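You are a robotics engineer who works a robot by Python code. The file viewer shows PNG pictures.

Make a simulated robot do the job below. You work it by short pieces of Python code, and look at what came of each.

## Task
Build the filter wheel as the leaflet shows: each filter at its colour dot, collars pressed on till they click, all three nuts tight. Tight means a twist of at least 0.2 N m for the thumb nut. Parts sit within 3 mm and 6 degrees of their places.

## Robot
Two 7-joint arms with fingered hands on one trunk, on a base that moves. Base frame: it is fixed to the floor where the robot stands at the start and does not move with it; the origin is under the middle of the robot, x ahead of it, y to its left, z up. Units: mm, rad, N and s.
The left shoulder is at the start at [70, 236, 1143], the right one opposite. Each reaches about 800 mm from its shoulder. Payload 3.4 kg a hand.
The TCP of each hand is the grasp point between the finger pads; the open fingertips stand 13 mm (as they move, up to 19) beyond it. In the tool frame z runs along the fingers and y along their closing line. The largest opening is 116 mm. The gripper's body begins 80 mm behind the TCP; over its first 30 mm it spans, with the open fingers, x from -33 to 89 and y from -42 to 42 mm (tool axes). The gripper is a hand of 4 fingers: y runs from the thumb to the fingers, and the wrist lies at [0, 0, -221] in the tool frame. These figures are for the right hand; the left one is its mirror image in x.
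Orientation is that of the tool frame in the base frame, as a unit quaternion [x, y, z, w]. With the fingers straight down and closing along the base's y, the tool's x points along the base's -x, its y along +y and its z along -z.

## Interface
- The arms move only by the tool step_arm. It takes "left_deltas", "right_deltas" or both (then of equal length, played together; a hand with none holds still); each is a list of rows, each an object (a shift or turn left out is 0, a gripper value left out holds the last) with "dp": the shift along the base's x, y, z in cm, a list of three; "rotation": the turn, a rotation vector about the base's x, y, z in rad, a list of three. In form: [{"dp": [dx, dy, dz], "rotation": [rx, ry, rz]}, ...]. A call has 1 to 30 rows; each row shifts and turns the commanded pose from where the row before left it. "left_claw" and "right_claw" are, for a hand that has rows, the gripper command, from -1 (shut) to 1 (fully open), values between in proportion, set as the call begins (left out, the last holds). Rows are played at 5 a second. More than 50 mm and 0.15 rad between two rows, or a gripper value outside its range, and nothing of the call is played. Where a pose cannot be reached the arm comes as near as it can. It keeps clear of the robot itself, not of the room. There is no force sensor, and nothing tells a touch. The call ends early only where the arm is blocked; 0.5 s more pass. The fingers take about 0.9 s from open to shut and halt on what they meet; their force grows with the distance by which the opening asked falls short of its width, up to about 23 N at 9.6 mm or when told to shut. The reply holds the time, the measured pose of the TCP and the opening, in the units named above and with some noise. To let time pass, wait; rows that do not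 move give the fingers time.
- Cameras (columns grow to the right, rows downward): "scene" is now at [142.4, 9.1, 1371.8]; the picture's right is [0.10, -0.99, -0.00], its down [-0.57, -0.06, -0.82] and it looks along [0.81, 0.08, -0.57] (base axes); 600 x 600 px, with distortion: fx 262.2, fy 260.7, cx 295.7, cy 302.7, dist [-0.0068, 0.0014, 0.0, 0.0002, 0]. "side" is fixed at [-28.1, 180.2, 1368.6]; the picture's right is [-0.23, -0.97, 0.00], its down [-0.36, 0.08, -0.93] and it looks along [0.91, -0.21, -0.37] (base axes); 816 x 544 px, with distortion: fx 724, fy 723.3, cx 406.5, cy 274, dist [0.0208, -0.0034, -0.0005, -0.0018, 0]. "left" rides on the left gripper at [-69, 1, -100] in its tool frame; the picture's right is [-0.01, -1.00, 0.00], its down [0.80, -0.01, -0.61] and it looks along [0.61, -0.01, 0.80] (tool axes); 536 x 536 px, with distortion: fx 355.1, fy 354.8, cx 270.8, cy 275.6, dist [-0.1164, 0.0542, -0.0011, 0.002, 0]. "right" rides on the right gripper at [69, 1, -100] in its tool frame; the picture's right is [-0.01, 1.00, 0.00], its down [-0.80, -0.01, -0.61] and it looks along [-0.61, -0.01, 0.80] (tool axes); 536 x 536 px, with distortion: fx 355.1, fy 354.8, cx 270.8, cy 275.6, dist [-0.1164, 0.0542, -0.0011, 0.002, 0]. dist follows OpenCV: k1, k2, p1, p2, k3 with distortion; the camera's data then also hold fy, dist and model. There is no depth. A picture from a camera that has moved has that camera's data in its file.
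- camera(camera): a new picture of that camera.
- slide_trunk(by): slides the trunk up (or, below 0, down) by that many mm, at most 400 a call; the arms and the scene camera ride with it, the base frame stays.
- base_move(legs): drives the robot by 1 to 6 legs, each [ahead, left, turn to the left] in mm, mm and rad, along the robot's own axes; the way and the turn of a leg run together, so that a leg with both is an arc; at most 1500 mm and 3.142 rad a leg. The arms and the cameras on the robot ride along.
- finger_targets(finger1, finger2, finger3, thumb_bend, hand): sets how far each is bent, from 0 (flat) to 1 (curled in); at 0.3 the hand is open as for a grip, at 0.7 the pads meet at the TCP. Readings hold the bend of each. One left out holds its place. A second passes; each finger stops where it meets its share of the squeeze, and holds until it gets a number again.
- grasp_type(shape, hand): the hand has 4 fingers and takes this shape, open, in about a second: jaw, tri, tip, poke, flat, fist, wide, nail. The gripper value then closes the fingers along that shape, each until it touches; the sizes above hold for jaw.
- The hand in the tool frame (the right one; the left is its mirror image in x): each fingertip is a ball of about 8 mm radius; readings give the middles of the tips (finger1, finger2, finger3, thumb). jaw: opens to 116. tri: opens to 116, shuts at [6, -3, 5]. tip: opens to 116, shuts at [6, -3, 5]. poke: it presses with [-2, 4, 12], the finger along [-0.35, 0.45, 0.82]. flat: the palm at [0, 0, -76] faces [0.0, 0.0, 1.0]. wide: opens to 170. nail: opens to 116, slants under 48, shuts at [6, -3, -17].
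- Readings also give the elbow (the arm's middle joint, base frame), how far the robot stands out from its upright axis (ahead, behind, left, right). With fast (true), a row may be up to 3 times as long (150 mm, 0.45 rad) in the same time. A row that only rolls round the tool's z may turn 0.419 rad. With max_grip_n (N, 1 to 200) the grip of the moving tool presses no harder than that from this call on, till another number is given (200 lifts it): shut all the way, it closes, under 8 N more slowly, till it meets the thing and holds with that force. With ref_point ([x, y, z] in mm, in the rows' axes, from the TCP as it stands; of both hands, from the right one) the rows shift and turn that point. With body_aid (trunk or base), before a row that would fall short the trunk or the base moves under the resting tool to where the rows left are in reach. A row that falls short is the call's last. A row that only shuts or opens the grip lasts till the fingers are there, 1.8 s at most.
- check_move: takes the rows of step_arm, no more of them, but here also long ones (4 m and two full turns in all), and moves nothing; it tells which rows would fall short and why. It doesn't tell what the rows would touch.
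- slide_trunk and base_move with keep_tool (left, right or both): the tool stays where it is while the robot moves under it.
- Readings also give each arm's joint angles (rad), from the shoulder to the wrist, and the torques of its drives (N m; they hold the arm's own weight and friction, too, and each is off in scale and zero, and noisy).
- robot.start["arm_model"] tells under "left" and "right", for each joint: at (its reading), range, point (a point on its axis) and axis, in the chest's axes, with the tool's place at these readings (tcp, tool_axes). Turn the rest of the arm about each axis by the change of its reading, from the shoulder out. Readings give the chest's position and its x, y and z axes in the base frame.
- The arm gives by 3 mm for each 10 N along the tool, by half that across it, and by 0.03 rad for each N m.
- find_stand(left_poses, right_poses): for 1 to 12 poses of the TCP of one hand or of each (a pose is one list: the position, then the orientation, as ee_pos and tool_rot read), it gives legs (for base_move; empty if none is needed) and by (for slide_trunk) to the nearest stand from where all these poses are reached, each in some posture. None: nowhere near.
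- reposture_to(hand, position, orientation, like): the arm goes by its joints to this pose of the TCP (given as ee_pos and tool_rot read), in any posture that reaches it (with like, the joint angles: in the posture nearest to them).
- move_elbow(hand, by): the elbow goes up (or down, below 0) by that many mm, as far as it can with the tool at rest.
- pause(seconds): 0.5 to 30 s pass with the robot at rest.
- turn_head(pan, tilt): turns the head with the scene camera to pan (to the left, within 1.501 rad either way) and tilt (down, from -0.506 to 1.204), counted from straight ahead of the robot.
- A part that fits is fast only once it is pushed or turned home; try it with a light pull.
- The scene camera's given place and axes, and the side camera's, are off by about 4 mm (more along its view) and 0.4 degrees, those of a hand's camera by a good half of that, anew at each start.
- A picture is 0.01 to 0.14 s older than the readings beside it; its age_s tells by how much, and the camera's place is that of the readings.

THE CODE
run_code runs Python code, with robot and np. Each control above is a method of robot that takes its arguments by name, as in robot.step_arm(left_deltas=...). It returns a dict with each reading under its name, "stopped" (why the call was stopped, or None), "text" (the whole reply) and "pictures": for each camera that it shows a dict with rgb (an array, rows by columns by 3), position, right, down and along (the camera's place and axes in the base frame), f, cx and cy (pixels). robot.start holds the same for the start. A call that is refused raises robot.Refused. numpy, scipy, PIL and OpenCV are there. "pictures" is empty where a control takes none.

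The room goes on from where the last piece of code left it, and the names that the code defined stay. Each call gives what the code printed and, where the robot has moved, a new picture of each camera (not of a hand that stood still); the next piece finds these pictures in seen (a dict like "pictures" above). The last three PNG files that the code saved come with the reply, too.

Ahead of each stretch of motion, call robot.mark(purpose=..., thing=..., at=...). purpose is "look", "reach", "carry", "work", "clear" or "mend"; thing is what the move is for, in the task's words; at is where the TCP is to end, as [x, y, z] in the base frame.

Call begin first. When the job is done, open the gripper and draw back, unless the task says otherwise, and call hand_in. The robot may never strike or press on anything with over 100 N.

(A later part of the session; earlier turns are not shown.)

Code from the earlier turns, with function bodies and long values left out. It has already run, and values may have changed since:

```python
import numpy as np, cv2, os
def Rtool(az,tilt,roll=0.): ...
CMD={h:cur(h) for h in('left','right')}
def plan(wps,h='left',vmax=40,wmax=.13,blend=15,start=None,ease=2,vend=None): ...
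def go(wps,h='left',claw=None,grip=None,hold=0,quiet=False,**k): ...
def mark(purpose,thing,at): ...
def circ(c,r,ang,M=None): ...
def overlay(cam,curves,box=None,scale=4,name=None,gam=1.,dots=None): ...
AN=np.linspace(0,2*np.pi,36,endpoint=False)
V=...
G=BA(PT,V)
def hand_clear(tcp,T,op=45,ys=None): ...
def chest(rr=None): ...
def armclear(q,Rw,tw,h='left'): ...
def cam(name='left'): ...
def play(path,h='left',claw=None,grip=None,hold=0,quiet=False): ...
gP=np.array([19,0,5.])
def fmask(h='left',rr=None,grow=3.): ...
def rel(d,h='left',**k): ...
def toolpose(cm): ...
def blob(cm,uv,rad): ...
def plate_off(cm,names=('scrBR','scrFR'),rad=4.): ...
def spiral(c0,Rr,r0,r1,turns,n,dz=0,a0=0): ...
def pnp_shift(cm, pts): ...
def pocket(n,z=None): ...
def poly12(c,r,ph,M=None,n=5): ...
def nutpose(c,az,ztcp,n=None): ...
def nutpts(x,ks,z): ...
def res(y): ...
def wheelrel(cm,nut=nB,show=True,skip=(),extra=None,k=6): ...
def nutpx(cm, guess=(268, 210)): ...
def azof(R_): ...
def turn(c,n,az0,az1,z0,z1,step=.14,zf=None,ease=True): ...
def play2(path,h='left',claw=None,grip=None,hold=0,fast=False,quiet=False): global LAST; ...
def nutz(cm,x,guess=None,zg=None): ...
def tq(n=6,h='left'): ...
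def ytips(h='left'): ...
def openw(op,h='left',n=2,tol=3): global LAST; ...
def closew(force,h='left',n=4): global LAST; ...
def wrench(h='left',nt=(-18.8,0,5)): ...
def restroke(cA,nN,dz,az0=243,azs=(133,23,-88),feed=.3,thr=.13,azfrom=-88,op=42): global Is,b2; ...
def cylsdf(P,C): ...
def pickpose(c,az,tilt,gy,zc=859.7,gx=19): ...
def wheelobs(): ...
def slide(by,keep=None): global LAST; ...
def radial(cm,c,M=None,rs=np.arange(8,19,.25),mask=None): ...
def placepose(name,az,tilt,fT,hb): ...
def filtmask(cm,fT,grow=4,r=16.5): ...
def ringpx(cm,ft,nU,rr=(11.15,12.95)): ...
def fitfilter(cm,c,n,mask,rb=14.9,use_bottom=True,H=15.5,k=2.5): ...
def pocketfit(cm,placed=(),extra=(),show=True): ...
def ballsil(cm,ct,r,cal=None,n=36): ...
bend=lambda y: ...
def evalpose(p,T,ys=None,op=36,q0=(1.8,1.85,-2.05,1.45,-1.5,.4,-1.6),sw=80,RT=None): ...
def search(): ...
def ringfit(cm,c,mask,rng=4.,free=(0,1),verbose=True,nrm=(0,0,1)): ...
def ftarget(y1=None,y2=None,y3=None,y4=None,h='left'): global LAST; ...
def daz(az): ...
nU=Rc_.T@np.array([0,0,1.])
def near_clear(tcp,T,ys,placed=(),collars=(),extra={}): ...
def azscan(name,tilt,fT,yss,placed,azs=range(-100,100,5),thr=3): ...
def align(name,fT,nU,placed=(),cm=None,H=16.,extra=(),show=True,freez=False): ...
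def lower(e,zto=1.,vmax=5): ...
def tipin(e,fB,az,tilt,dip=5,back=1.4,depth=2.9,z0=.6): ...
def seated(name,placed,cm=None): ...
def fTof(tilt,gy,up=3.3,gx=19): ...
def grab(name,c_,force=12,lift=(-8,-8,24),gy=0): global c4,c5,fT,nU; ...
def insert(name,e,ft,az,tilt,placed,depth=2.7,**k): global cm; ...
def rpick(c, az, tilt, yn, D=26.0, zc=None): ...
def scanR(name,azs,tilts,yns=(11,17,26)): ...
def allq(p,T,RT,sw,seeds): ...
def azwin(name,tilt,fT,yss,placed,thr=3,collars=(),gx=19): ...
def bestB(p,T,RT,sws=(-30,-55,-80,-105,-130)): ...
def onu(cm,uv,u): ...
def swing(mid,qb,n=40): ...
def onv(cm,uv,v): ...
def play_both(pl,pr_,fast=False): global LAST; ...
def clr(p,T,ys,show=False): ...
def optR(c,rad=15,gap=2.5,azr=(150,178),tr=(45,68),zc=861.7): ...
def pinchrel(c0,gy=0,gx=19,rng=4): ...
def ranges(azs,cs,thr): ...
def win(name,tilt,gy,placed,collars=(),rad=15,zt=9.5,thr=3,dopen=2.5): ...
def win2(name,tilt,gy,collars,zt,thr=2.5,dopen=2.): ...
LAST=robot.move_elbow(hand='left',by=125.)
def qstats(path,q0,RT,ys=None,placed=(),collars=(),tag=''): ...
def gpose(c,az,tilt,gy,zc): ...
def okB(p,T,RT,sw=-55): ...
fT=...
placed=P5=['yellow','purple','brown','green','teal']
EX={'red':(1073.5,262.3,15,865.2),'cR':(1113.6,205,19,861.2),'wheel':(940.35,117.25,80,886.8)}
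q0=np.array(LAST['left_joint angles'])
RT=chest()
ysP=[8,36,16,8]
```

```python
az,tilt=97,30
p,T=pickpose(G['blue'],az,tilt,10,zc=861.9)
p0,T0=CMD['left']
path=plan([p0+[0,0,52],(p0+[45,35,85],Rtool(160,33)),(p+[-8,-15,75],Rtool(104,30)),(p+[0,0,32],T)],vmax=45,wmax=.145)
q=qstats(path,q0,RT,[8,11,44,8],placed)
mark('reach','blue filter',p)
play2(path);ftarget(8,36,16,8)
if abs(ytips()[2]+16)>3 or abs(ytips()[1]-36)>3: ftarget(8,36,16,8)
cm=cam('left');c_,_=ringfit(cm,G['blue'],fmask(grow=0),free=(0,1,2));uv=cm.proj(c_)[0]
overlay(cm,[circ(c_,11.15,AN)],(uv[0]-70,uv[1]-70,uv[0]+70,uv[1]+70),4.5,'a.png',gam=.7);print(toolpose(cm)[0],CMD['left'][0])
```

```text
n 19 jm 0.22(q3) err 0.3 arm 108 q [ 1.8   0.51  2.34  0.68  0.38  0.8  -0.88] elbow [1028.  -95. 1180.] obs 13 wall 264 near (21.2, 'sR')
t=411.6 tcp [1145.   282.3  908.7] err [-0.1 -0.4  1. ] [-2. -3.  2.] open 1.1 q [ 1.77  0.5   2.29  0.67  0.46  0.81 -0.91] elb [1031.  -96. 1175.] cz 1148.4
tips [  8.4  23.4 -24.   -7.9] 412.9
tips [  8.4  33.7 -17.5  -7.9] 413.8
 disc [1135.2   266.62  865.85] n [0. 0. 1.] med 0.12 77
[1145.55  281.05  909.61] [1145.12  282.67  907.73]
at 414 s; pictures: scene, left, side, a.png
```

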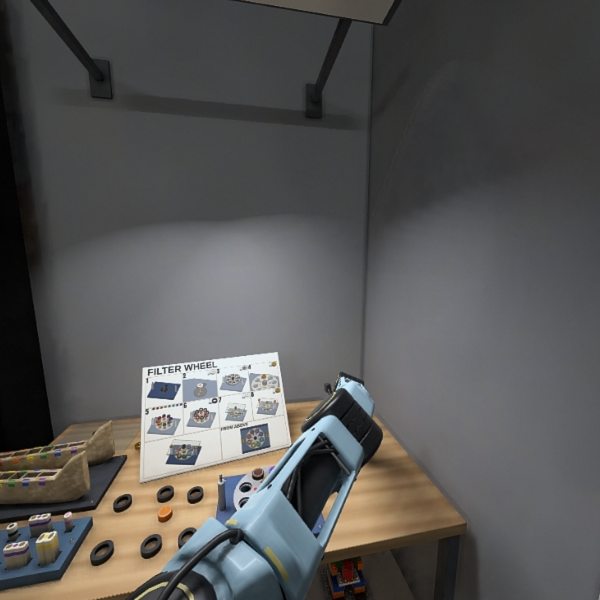

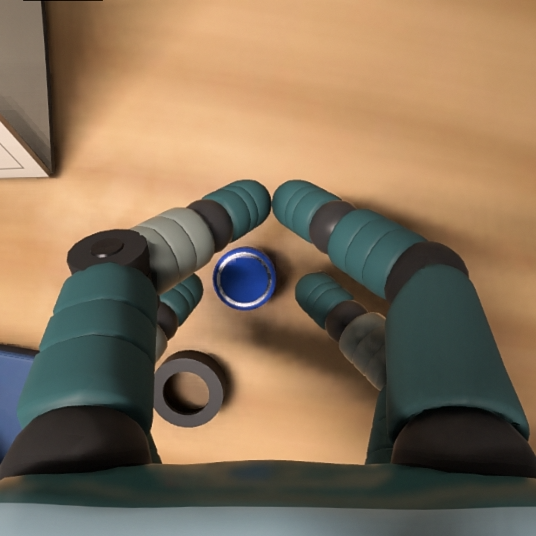

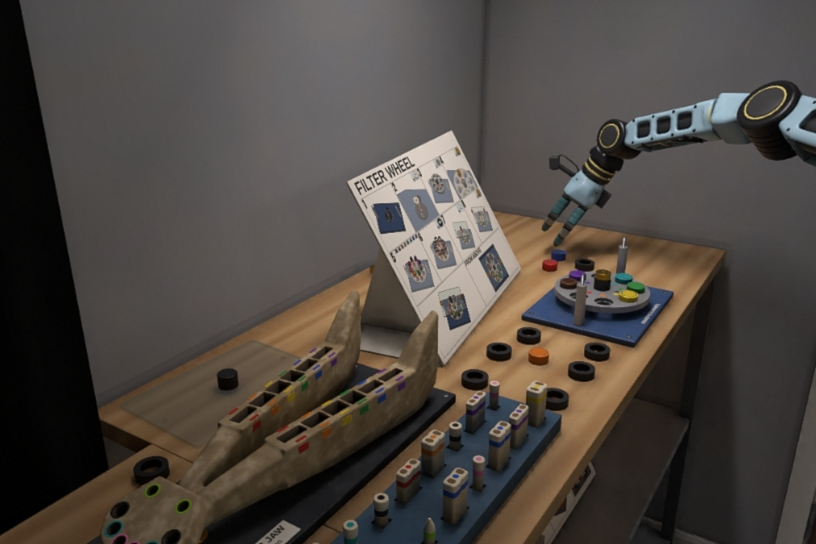

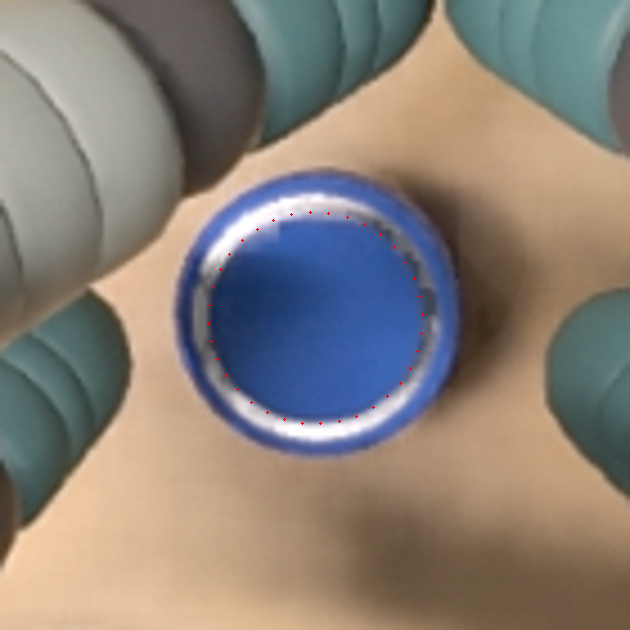

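```python
off=CMD['left'][0]-toolpose(cm)[0]
p,T=pickpose(c_,az,tilt,9,zc=865.4-3.3)
go([(p+.6*off+[0,0,12],T),(p+.6*off,T)],vmax=14,hold=2,blend=4)
cm,c_,e=pinchrel(c_,(ytips()[1]+ytips()[2])/2)
```

```text
t=415.3 tcp [1142.1  282.2  876. ] err [-0.1 -0.3  1.2] [-3. -1. -5.] open 1.1 q [ 1.66  0.51  2.28  0.63  0.56  0.78 -0.92] elb [1032.  -92. 1151.] cz 1151.7
 disc [1134.72  267.2   864.89] n [0. 0. 1.] med 0.13 80
filter top rel. pinch: along 0.5 y 1.42 up 3.88 | tool [1143.   281.7  874.8] tips [  8.4  34.5 -17.5  -7.9]
at 415 s; pictures: scene, left, side
```

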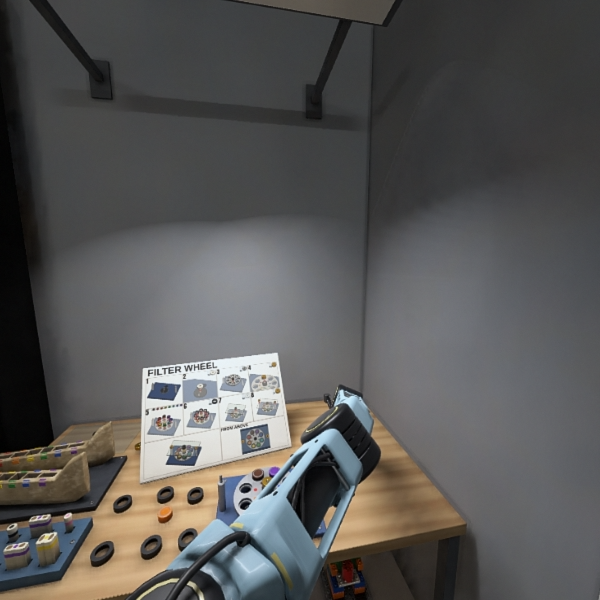

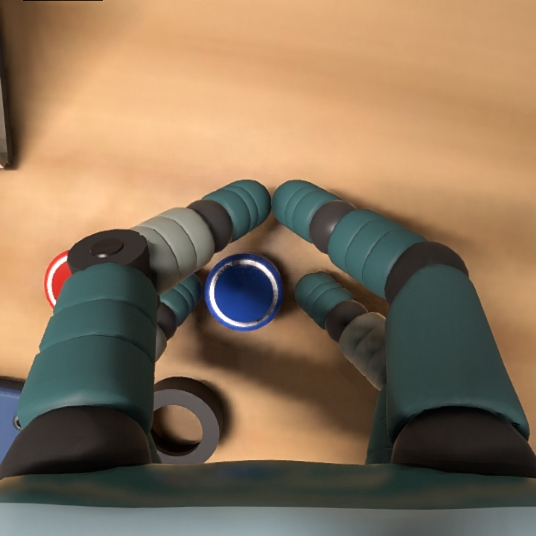

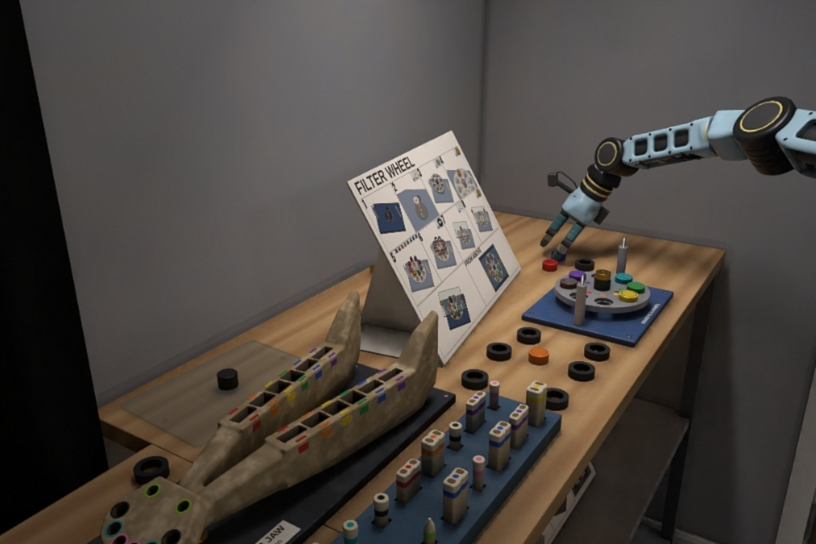

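```python
I1=grab('blue',c_)
az=128
p,T=placepose('blue',az,tilt,fT,12)
p0,T0=CMD['left']
path=plan([p0+[0,0,40],(p0+[-25,-15,75],Rtool(103,tilt)),(p+[18,12,45],Rtool(124,tilt)),(p+[0,0,15],T),(p,T)],vmax=36)
q=qstats(path,np.array(LAST['left_joint angles']),chest(),np.abs(ytips()),placed)
print([near_clear(a,b,np.abs(ytips()),placed) for a,b in path])
```

```text
closed [  6.   29.  -11.6  -3.8] 416.3
 disc [1136.68  267.31  865.34] n [0. 0. 1.] med 0.11 70
filter top rel. pinch: along 0.22 y 7.93 up 4.51 | tool [1142.9  281.9  874.6] tips [  6.   29.  -11.6  -3.8]
[16.55  7.93  1.19] [-0.5  -0.   -0.87]
 n 12 jm 0.29(q3) err 0.2 arm 118 q [ 2.06  0.05  2.1   1.72  0.63  0.59 -0.74] elbow [1073. -200. 1268.] obs 13 wall 264 near (14.2, 'sR')
[(102.9, 'pR'), (106.0, 'sR'), (111.9, 'pR'), (102.1, 'pR'), (86.0, 'sR'), (63.2, 'sR'), (47.2, 'sR'), (41.0, 'sR'), (42.4, 'sR'), (31.6, 'sR'), (17.1, 'nut'), (14.2, 'sR')]
at 416 s; pictures: scene, side
```

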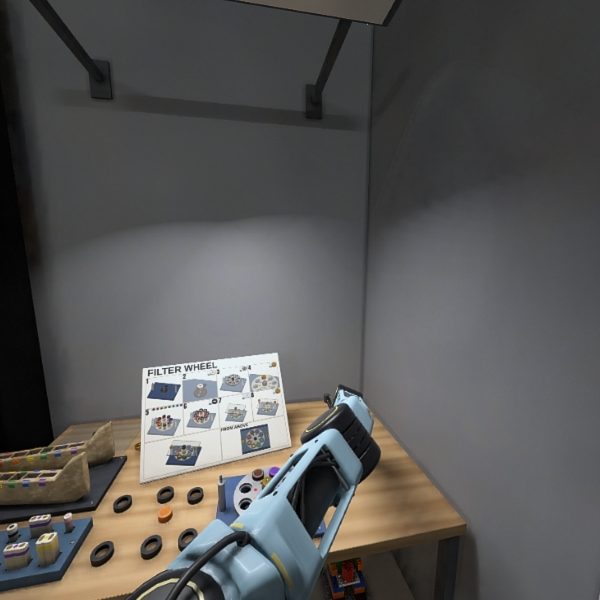

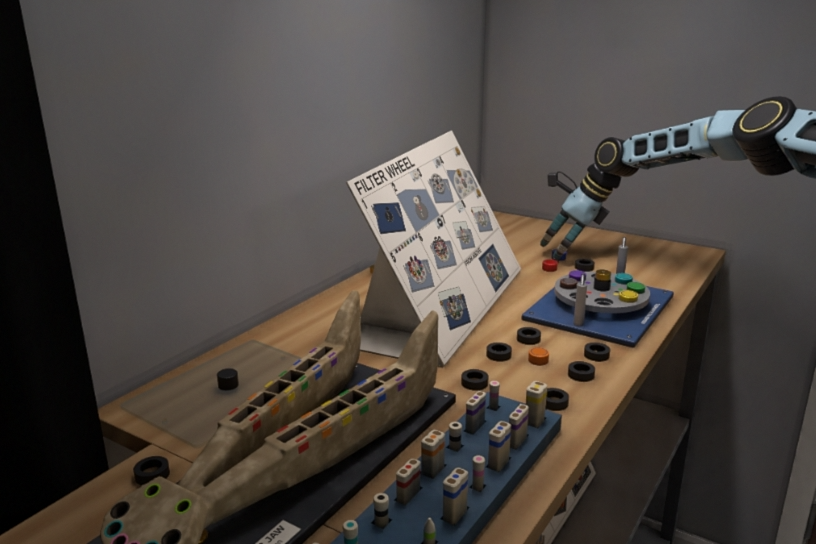

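```python
print([ (a+b@fT).round() for a,b in path])
play(path,hold=1)
cm,e,ft,pk=align('blue',fT,nU,placed)
```

```text
[array([1136.,  268.,  866.]), array([1136.,  268.,  877.]), array([1134.,  267.,  903.]), array([1121.,  258.,  927.]), array([1104.,  243.,  942.]), array([1083.,  222.,  946.]), array([1062.,  202.,  950.]), array([1041.,  181.,  954.]), array([1021.,  160.,  958.]), array([1003.,  145.,  948.]), array([993., 138., 926.]), array([993., 137., 915.])]
t=419.0 tcp [988.9 150.  925.1] err [-1.6 -3.   1. ] [ 3. -4. -3.] open 3.9 q [ 2.07  0.05  2.09  1.74  0.66  0.58 -0.77] elb [1073. -198. 1270.] cz 1151.7
 wheel [939.88 117.77 887.59 -91.23   0.     0.  ] med 0.12 n 89
top in tool [16.54  7.72  1.2 ] [16.7   7.73  1.38] px [248.96 294.23] axis [-0.   -0.01  1.  ] bottom rel. pocket [-0.06 -2.07 12.86] tool [989.6 151.5 925.8]
at 419 s; pictures: scene, left, side
```

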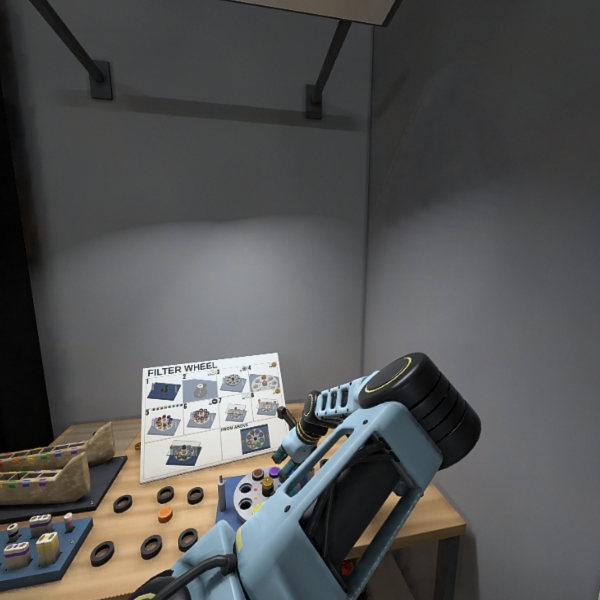

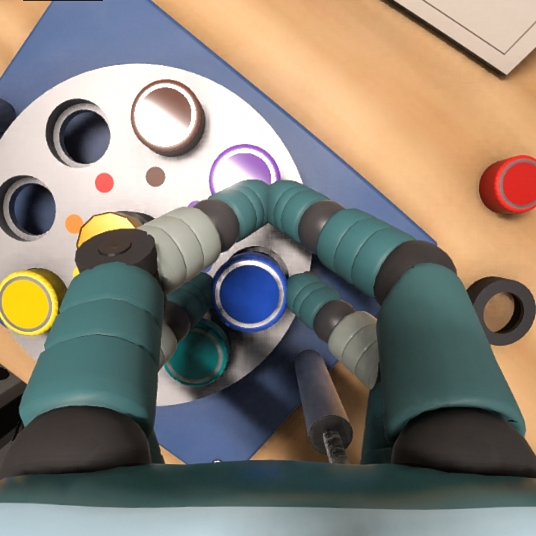

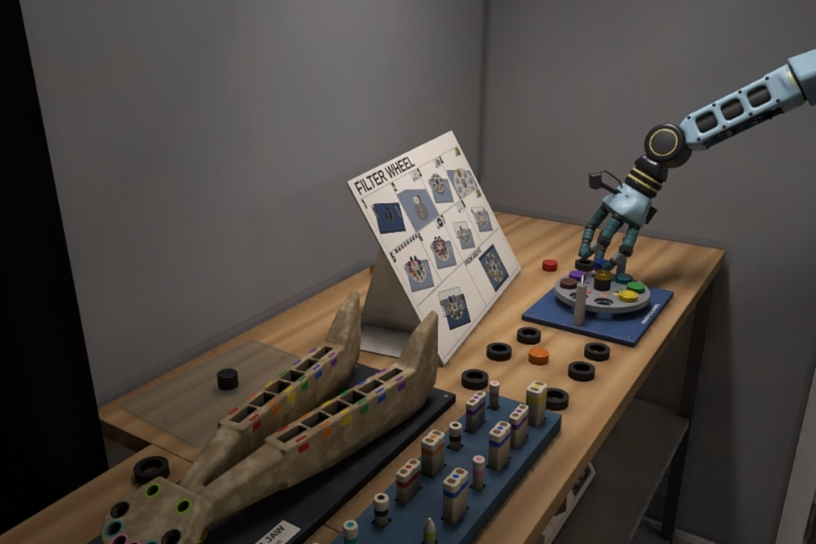

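```python
cm,e,ft,pk=align('blue',fT,nU,placed)
lower(e,zto=1.4);cm,e,ft,pk=align('blue',fT,nU,placed)
```

```text
wheel [939.88 117.76 887.59 -91.25   0.     0.  ] med 0.12 n 89
top in tool [16.54  7.72  1.19] [16.71  7.74  1.39] px [248.95 294.23] axis [-0.   -0.01  1.  ] bottom rel. pocket [-0.07 -2.03 12.86] tool [989.6 151.5 925.8]
t=420.3 tcp [988.6 153.2 914.4] err [-2.  -1.9  1.8] [ 3. -4. -3.] open 3.9 q [ 2.04  0.07  2.11  1.72  0.67  0.56 -0.76] elb [1075. -194. 1261.] cz 1151.7
 wheel [939.98 117.7  887.05 -91.26   0.     0.  ] med 0.1 n 83
top in tool [16.54  7.72  1.19] [16.75  7.74  1.44] px [248.95 294.24] axis [-0.   -0.01  1.  ] bottom rel. pocket [0.89 0.37 1.29] tool [990.7 153.8 913.7]
at 420 s; pictures: scene, left, side
```

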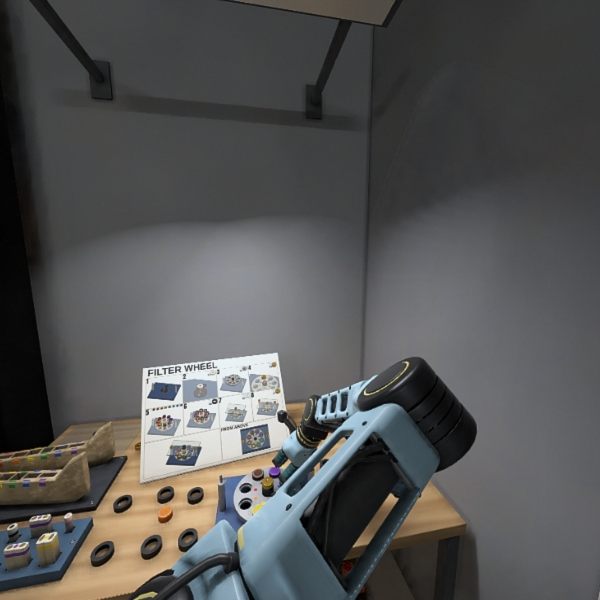

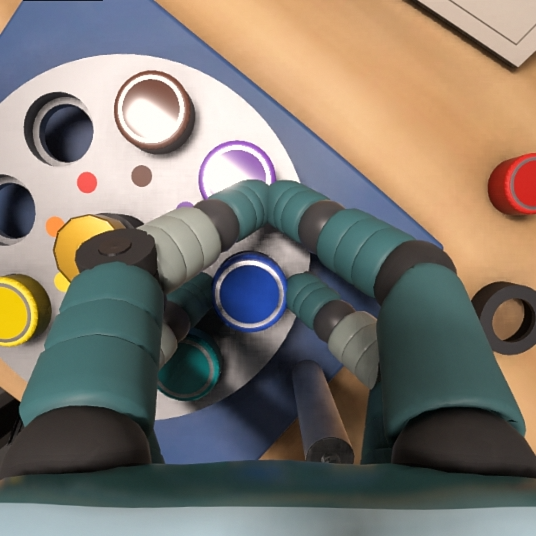

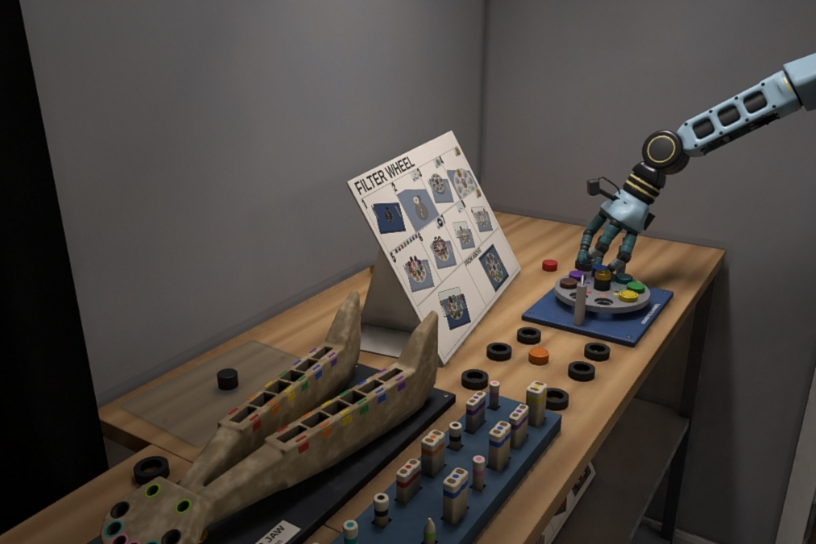

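```python
e=insert('blue',e,ft,az,tilt,placed,depth=2.5);print(e,ytips())
```

```text
t=422.7 tcp [988.8 154.7 912. ] err [-0.8 -0.2  3.1] [ 3. -6. -5.] open 3.9 q [ 2.04  0.08  2.11  1.72  0.67  0.56 -0.76] elb [1076. -194. 1259.] cz 1151.2
 wheel [940.33 118.48 886.84 -91.2    0.     0.  ] med 0.1 n 79
top in tool [16.56  7.77  1.18] [16.63  7.77  1.26] px [248.83 294.29] axis [ 0. -0.  1.] bottom rel. pocket [-0.09  0.57 -1.27] tool [990.1 154.9 910.9]
[-0.93  1.02  0.11]
[-0.09  0.57 -1.27] [  6.   29.  -11.6  -3.8]
at 423 s; pictures: scene, side
```

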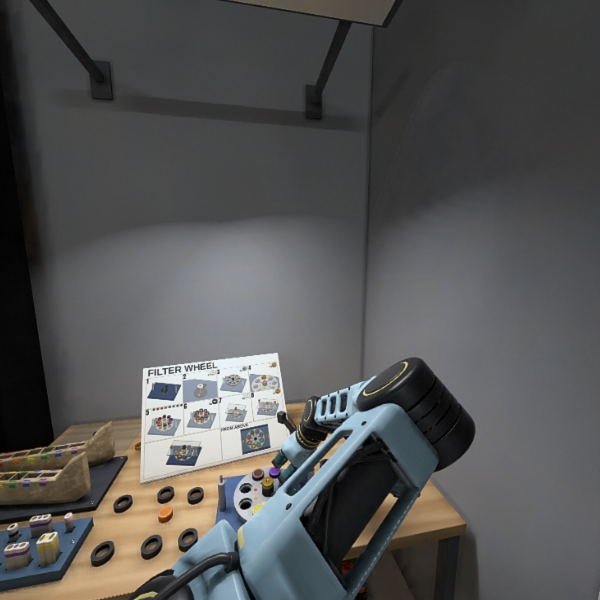

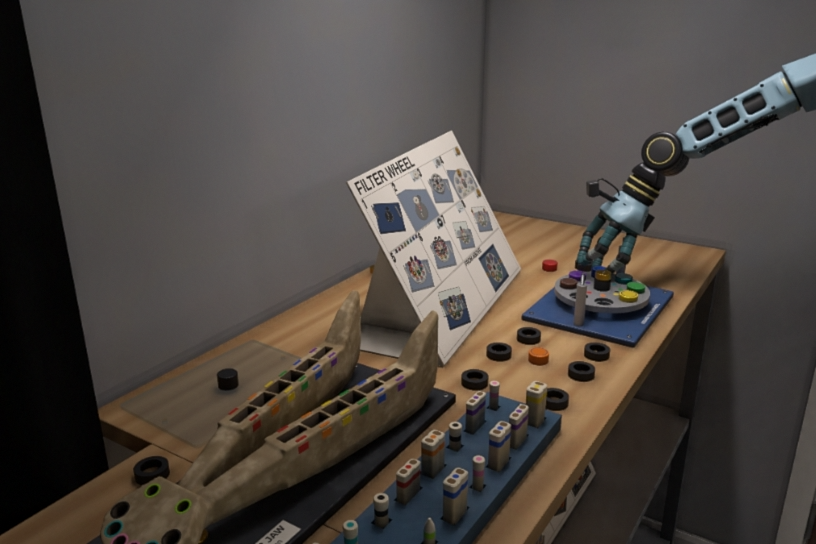

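```python
rel([0,-.3,-1.2],hold=1);cm,e,ft,pk=align('blue',fT,nU,placed);print(wrench(nt=gP))
uv=(250,290);overlay(cm,[],(uv[0]-90,uv[1]-90,uv[0]+90,uv[1]+90),4,'a.png',gam=.7)
```

```text
t=423.2 tcp [988.8 154.1 911.9] err [-0.8 -0.5  4.2] [ 1. -2. -4.] open 3.9 q [ 2.04  0.07  2.11  1.72  0.67  0.56 -0.76] elb [1076. -194. 1259.] cz 1151.2
 wheel [940.92 117.78 886.59 -91.14   0.     0.  ] med 0.1 n 81
top in tool [16.58  7.71  1.17] [16.69  7.72  1.3 ] px [248.99 294.35] axis [-0. -0.  1.] bottom rel. pocket [-0.14  0.02 -1.15] tool [990.5 153.7 910.8]
[-0.28 -0.43  0.05]
at 423 s; pictures: scene, side, a.png
```

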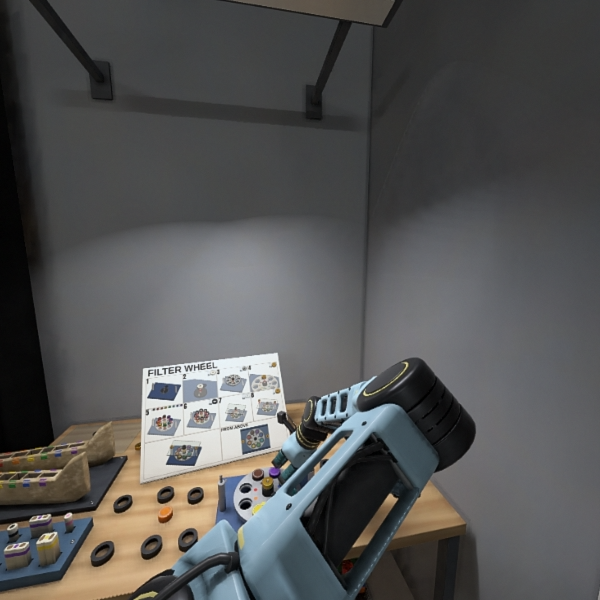

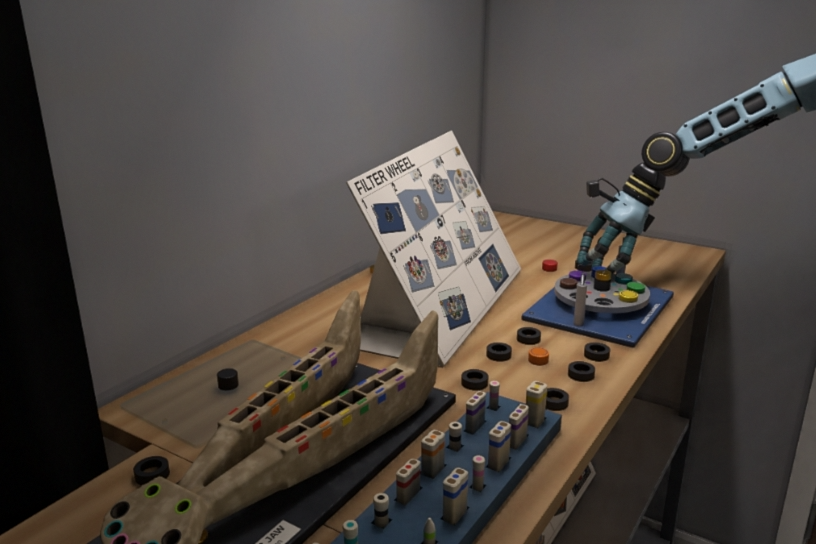

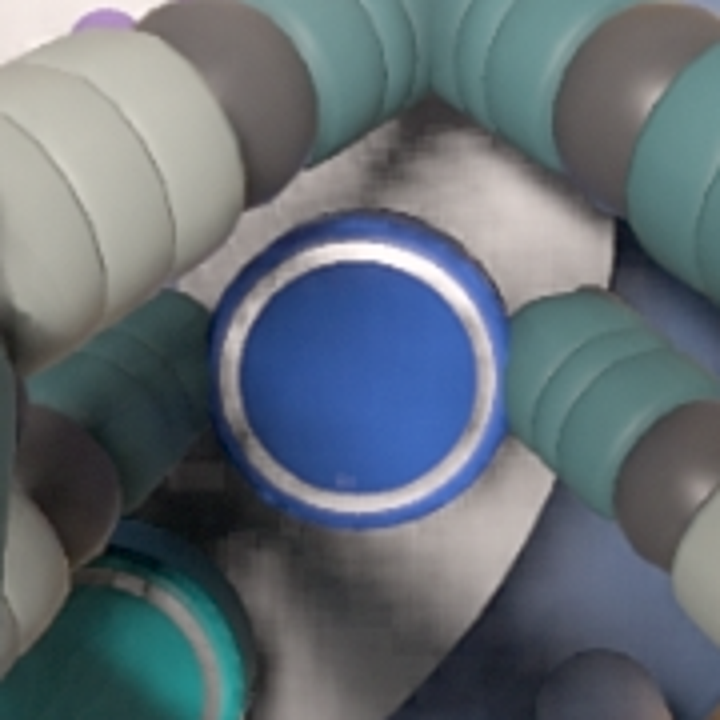

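```python
mark('clear','blue filter',CMD['left'][0]+[0,0,50]);ftarget(8,35,18,8);seated('blue',placed)
```

```text
tips [  8.2  37.5 -19.   -7.8] 424.6
 wheel [938.87 117.23 887.58 -91.21   0.     0.  ] med 0.12 n 87
 disc [991.18 137.35 897.3 ] n [0. 0. 1.] med 0.11 80
blue top rel pocket [ 0.13 -0.21  9.71] tips [  8.2  37.5 -19.   -7.8]
at 425 s; pictures: scene, side, a.png
```

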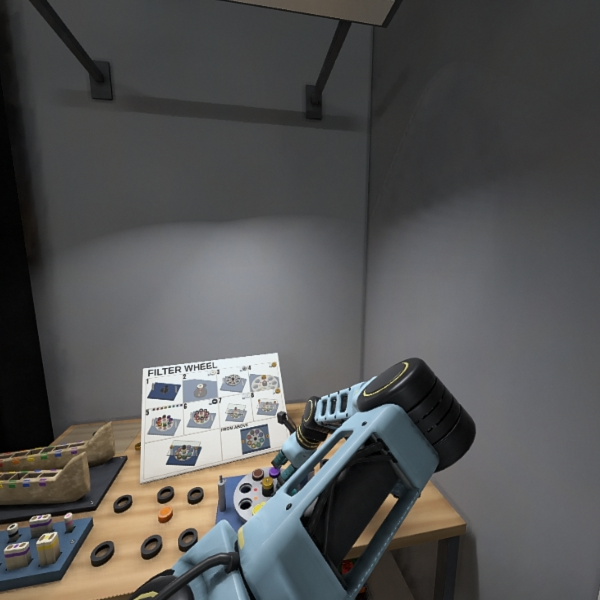

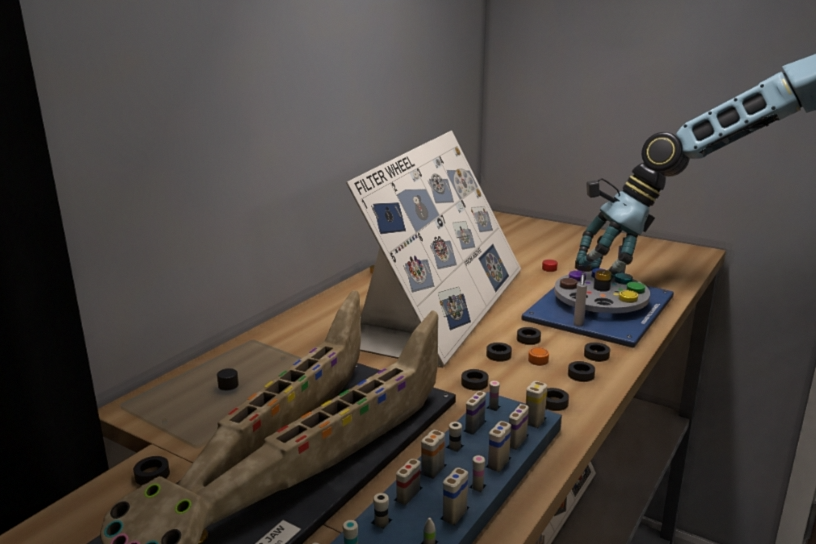

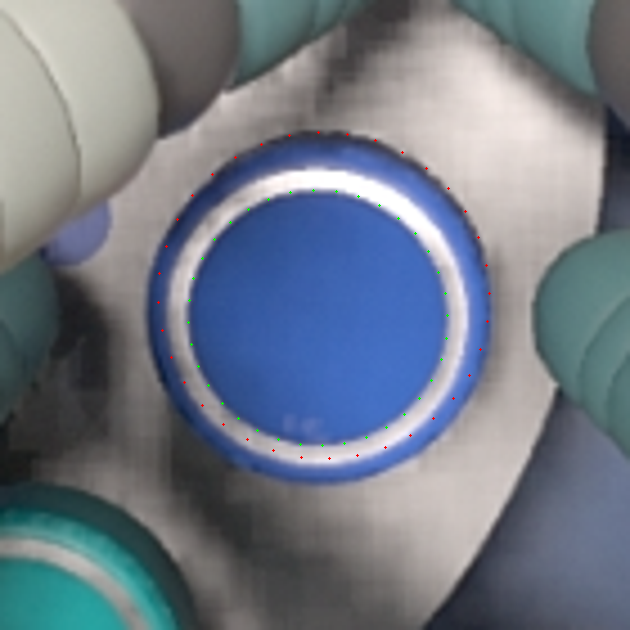

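```python
placed=P6=placed+['blue']
for tilt in (22,25,28,32):
    print(tilt,win('red',tilt,9,placed))
EX={'cR':(1113.6,205,19,861.2),'wheel':(940.35,117.25,80,886.8)}
q0=np.array(LAST['left_joint angles']);RT=chest();ysP=np.abs(ytips());tilt=26
for az in (100,115,128,140,150):
    p,T=pickpose(G['red'],az,tilt,9,zc=861.9)
    p0,T0=CMD['left']
    path=plan([p0+[0,0,48],(p0+[30,45,60],Rtool((az+128)/2,28)),(p+[0,-5,55],T),(p+[0,0,30],T),(p,T)])
    print(az,tilt,near_clear(p,T,ysP,placed,extra=EX),hand_clear(p,T,ys=ysP)['obs'])
    q=qstats(path,q0,RT,ysP,placed)
```

```text
22 [40..50] best 45:6 [170..205] best 185:10
25 [40..50] best 45:7 [170..200] best 185:9
28 [35..50] best 45:8 [170..200] best 190:10
32 [25..50] best 40:6 [170..195] best 190:8
100 26 (31.7, 'cR') 35.72768903886609
 n 11 jm 0.28(q3) err 0.3 arm 104 q [ 1.84  0.53  2.28  0.91  0.56  0.7  -1.07] elbow [1022.  -94. 1193.] obs 4 wall 260 near (15.4, 'nut')
115 26 (40.9, 'cR') 29.370342208931362
 n 10 jm 0.38(q3) err 0.3 arm 112 q [ 1.69  0.54  2.19  0.71  0.6   0.9  -0.73] elbow [1023.  -90. 1163.] obs 4 wall 261 near (16.9, 'nut')
128 26 (44.0, 'cR') 26.380226016921057
 n 10 jm 0.33(q4) err 0.8 arm 108 q [ 1.53  0.65  2.14  0.37  0.64  1.15 -0.4 ] elbow [ 996.  -70. 1129.] obs 4 wall 264 near (16.6, 'nut')
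140 26 (37.1, 'cR') 26.390281651612113
 n 10 jm 0.17(q4) err 12.1 arm 104 q [ 1.46  0.71  2.08  0.2   0.7   1.29 -0.16] elbow [ 979.  -61. 1117.] obs 4 wall 261 near (16.3, 'nut')
150 26 (31.4, 'cR') 23.425354757656077
 n 10 jm 0.16(q4) err 85.9 arm 108 q [ 1.46  0.65  1.91  0.31  0.84  1.37 -0.05] elbow [ 994.  -70. 1121.] obs 4 wall 259 near (16.5, 'nut')
at 425 s; pictures: none, as the robot has not moved
```

```python
az,tilt=115,26
p,T=pickpose(G['red'],az,tilt,9,zc=861.9);p0,T0=CMD['left']
path=plan([p0+[0,0,50],(p0+[35,45,62],Rtool(121,28)),(p+[2,-8,58],T),(p+[0,0,30],T)],vmax=36)
print([round(hand_clear(a,b,ys=ysP)['obs']) for a,b in path])
mark('reach','red filter',p)
play2(path,hold=1)
cm=cam('left');c_,_=ringfit(cm,G['red'],fmask(grow=0),free=(0,1,2));uv=cm.proj(c_)[0]
overlay(cm,[circ(c_,11.15,AN)],(uv[0]-70,uv[1]-70,uv[0]+70,uv[1]+70),4.5,'a.png',gam=.7);print(toolpose(cm)[0],CMD['left'][0],ytips())
```

```text
[4, 14, 28, 43, 52, 53, 61, 64, 48, 41]
t=427.0 tcp [1075.2  278.6  905.4] err [-0.2 -1.   0.7] [-1.  0. -1.] open 1.1 q [ 1.78  0.51  2.13  0.77  0.6   0.93 -0.77] elb [1026.  -96. 1177.] cz 1144.7
 disc [1072.07  260.35  864.9 ] n [0. 0. 1.] med 0.08 78
[1075.54  277.9   904.92] [1075.37  279.59  904.72] [  8.2  34.6 -19.   -7.8]
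at 427 s; pictures: scene, left, side, a.png
```

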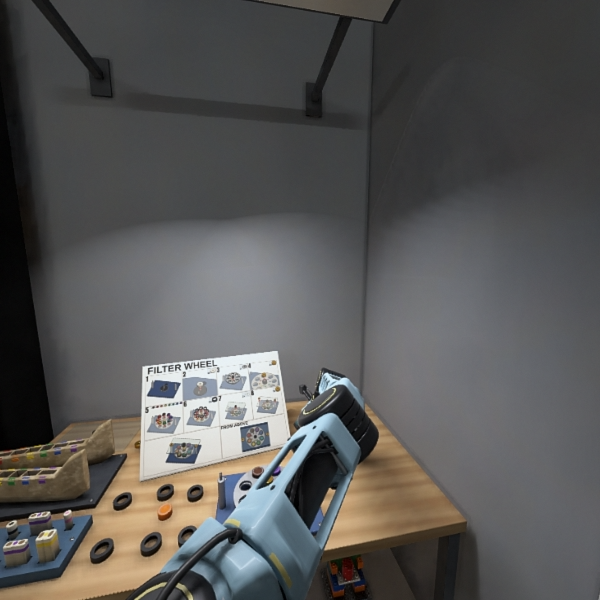

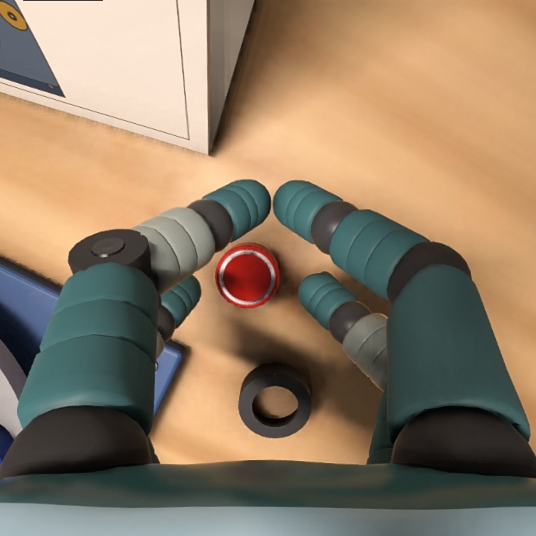

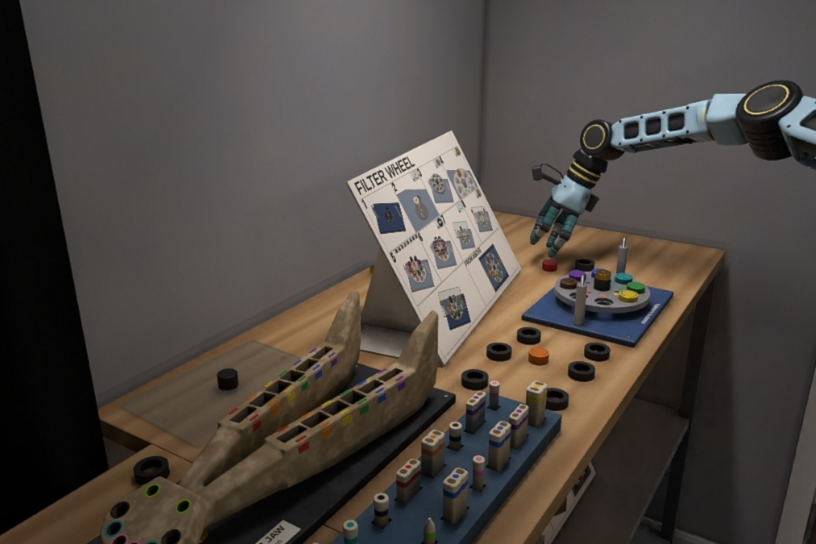

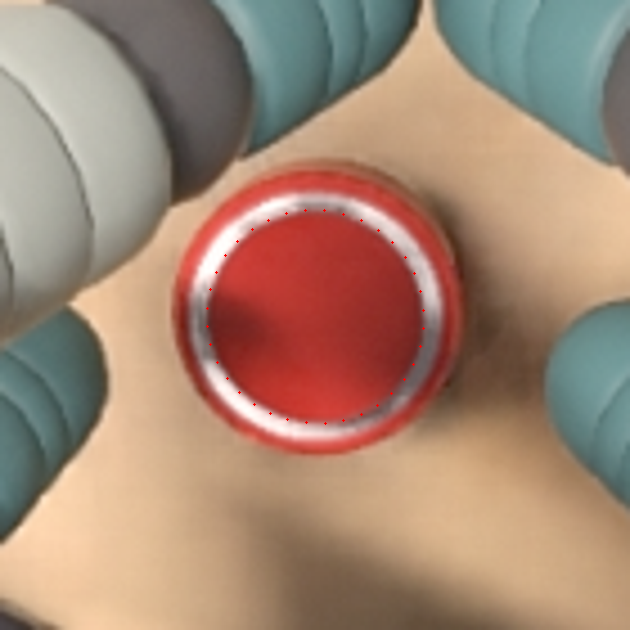

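```python
V['cR_a']=cm
off=CMD['left'][0]-toolpose(cm)[0]
p,T=pickpose(c_,az,tilt,8,zc=865.2-2.6)
go([(p+.6*off+[0,0,12],T),(p+.6*off,T)],vmax=14,hold=2,blend=4)
cm,c_,e=pinchrel(c_,(ytips()[1]+ytips()[2])/2);V['cR_b']=cm
```

```text
t=428.5 tcp [1072.8  279.3  876. ] err [-0.1  1.   0.7] [ 1. -2. -1.] open 1.1 q [ 1.72  0.52  2.17  0.75  0.62  0.89 -0.75] elb [1027.  -92. 1160.] cz 1144.7
 disc [1071.43  261.44  865.61] n [0. 0. 1.] med 0.12 79
filter top rel. pinch: along 0.08 y 1.08 up 1.79 | tool [1073.2  278.6  876.7] tips [  8.2  34.6 -19.   -7.8]
at 429 s; pictures: scene, left, side
```

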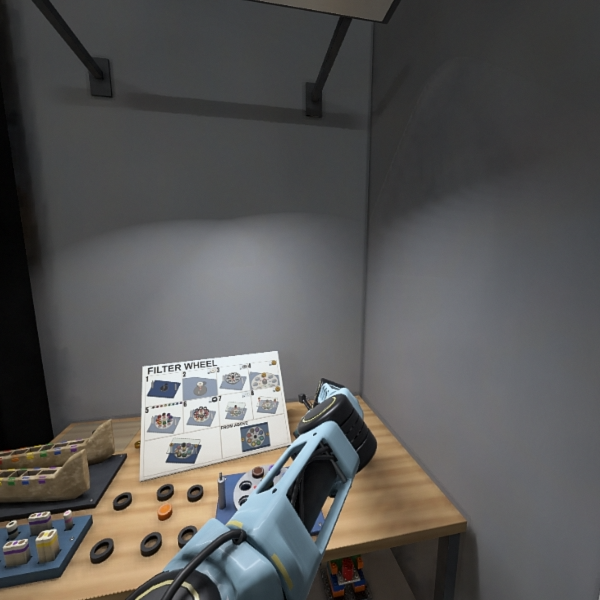

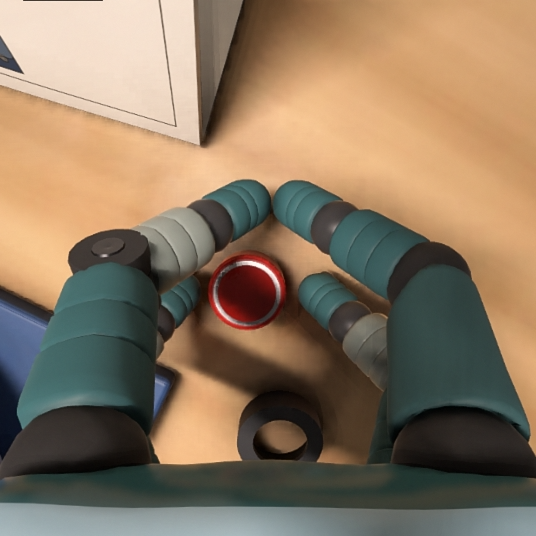

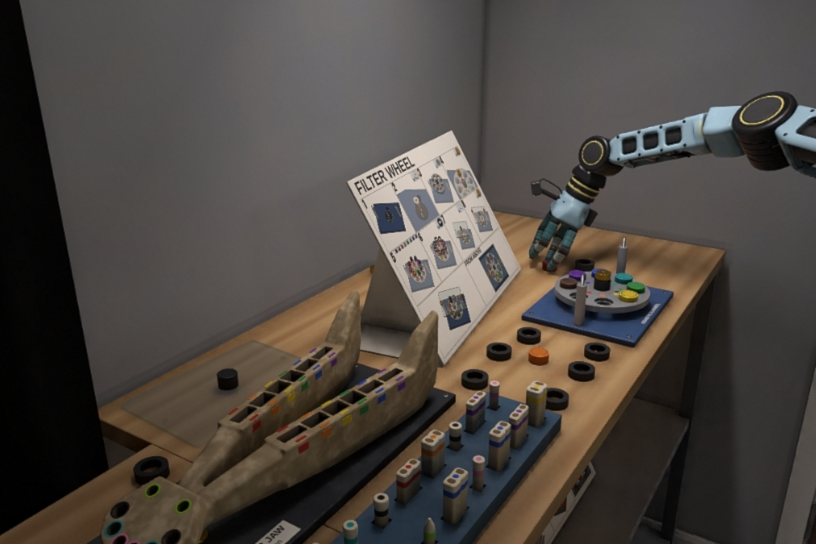

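```python
rel(np.array([0,0,-1.4])+.6*CMD['left'][1][:,1],quiet=True)
I1=grab('red',c_)
az=187
p,T=placepose('red',az,tilt,fT,12)
p0,T0=CMD['left']
path=plan([p0+[0,-3,42],(p0+[-20,-45,75],Rtool(128,tilt)),(p+[25,10,45],Rtool(178,tilt)),(p+[0,0,15],T),(p,T)],vmax=36,wmax=.14)
q=qstats(path,np.array(LAST['left_joint angles']),chest(),np.abs(ytips()),placed)
print([near_clear(a,b,np.abs(ytips()),placed) for a,b in path]);print([round(hand_clear(a,b,ys=np.abs(ytips()))['obs']) for a,b in path]);print([ (a+b@fT).round() for a,b in path])
```

```text
closed [  7.   29.  -11.   -4.3] 430.3
 disc [1070.87  261.21  865.26] n [0. 0. 1.] med 0.08 69
filter top rel. pinch: along -0.8 y 8.19 up 3.65 | tool [1071.7  278.9  874.4] tips [  7.   29.  -11.   -4.3]
[18.11  8.19  1.35] [-0.44 -0.   -0.9 ]
 n 14 jm 0.39(q3) err 0.2 arm 109 q [ 1.9   0.36  1.85  1.45  0.71  1.16 -0.06] elbow [1043. -122. 1217.] obs 12 wall 262 near (9.8, 'pL')
[(66.3, 'purple'), (67.0, 'purple'), (72.5, 'purple'), (65.7, 'pR'), (49.6, 'sR'), (46.5, 'sR'), (41.9, 'purple'), (40.8, 'purple'), (33.9, 'nut'), (28.2, 'nut'), (30.5, 'nut'), (28.9, 'nut'), (13.5, 'pL'), (9.8, 'pL')]
[28, 33, 47, 64, 47, 44, 48, 56, 69, 83, 61, 35, 14, 12]
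[array([1072.,  260.,  865.]), array([1072.,  259.,  877.]), array([1070.,  255.,  904.]), array([1063.,  234.,  925.]), array([1051.,  214.,  940.]), array([1031.,  203.,  943.]), array([1010.,  192.,  946.]), array([989., 182., 949.]), array([968., 172., 952.]), array([947., 162., 955.]), array([925., 153., 958.]), array([905., 145., 949.]), array([891., 141., 927.]), array([889., 140., 915.])]
at 430 s; pictures: scene, side
```

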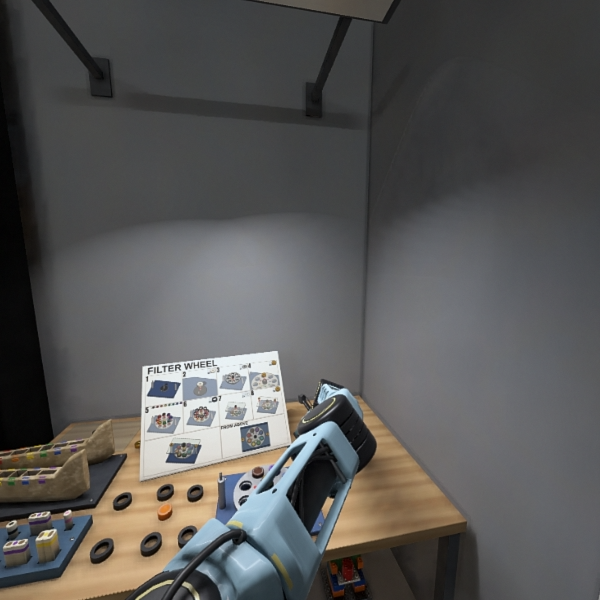

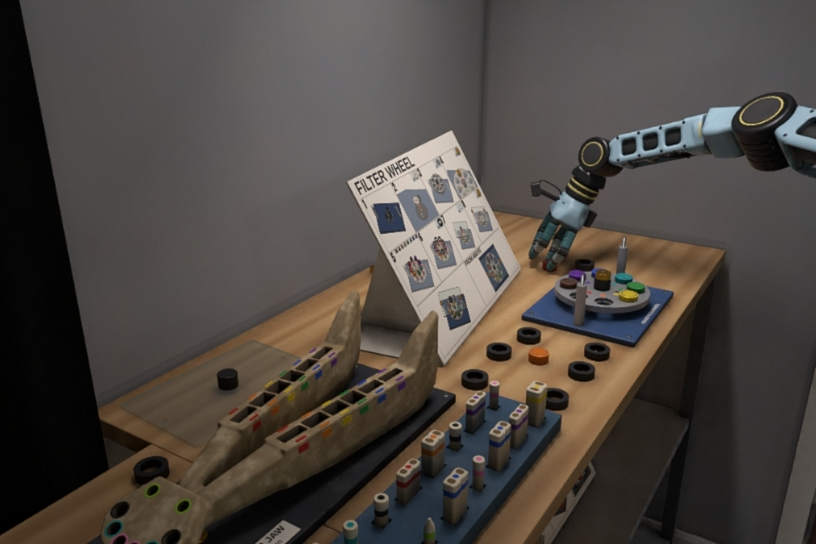

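```python
play(path,hold=1)
cm,e,ft,pk=align('red',fT,nU,placed)
if np.linalg.norm(e[:2])<4.5 and 8<e[2]<16:
    lower(e,zto=1.4);cm,e,ft,pk=align('red',fT,nU,placed)
```

```text
t=433.6 tcp [873.2 145.8 923.7] err [ 0.5 -0.6 -0.3] [ 4.  1. -5.] open 4.2 q [ 1.91  0.35  1.86  1.47  0.71  1.15 -0.06] elb [1047. -122. 1219.] cz 1143.5
 wheel [940.07 117.55 887.7  -91.35   0.     0.  ] med 0.17 n 37
top in tool [18.06  8.15  1.37] [18.1   8.16  1.43] px [247.94 296.98] axis [0. 0. 1.] bottom rel. pocket [ 0.5  -0.93 11.6 ] tool [872.9 145.5 924.5]
t=434.9 tcp [872.6 147.2 915.5] err [ 0.4 -0.1  1.8] [ 6.  2. -6.] open 4.2 q [ 1.89  0.36  1.87  1.46  0.72  1.14 -0.06] elb [1046. -121. 1209.] cz 1143.5
 wheel [939.68 117.91 886.94 -91.33   0.     0.  ] med 0.13 n 43
top in tool [18.06  8.15  1.37] [18.15  8.16  1.48] px [247.94 296.97] axis [ 0. -0.  1.] bottom rel. pocket [0.84 0.57 2.67] tool [872.9 147.3 914.8]
at 435 s; pictures: scene, left, side
```

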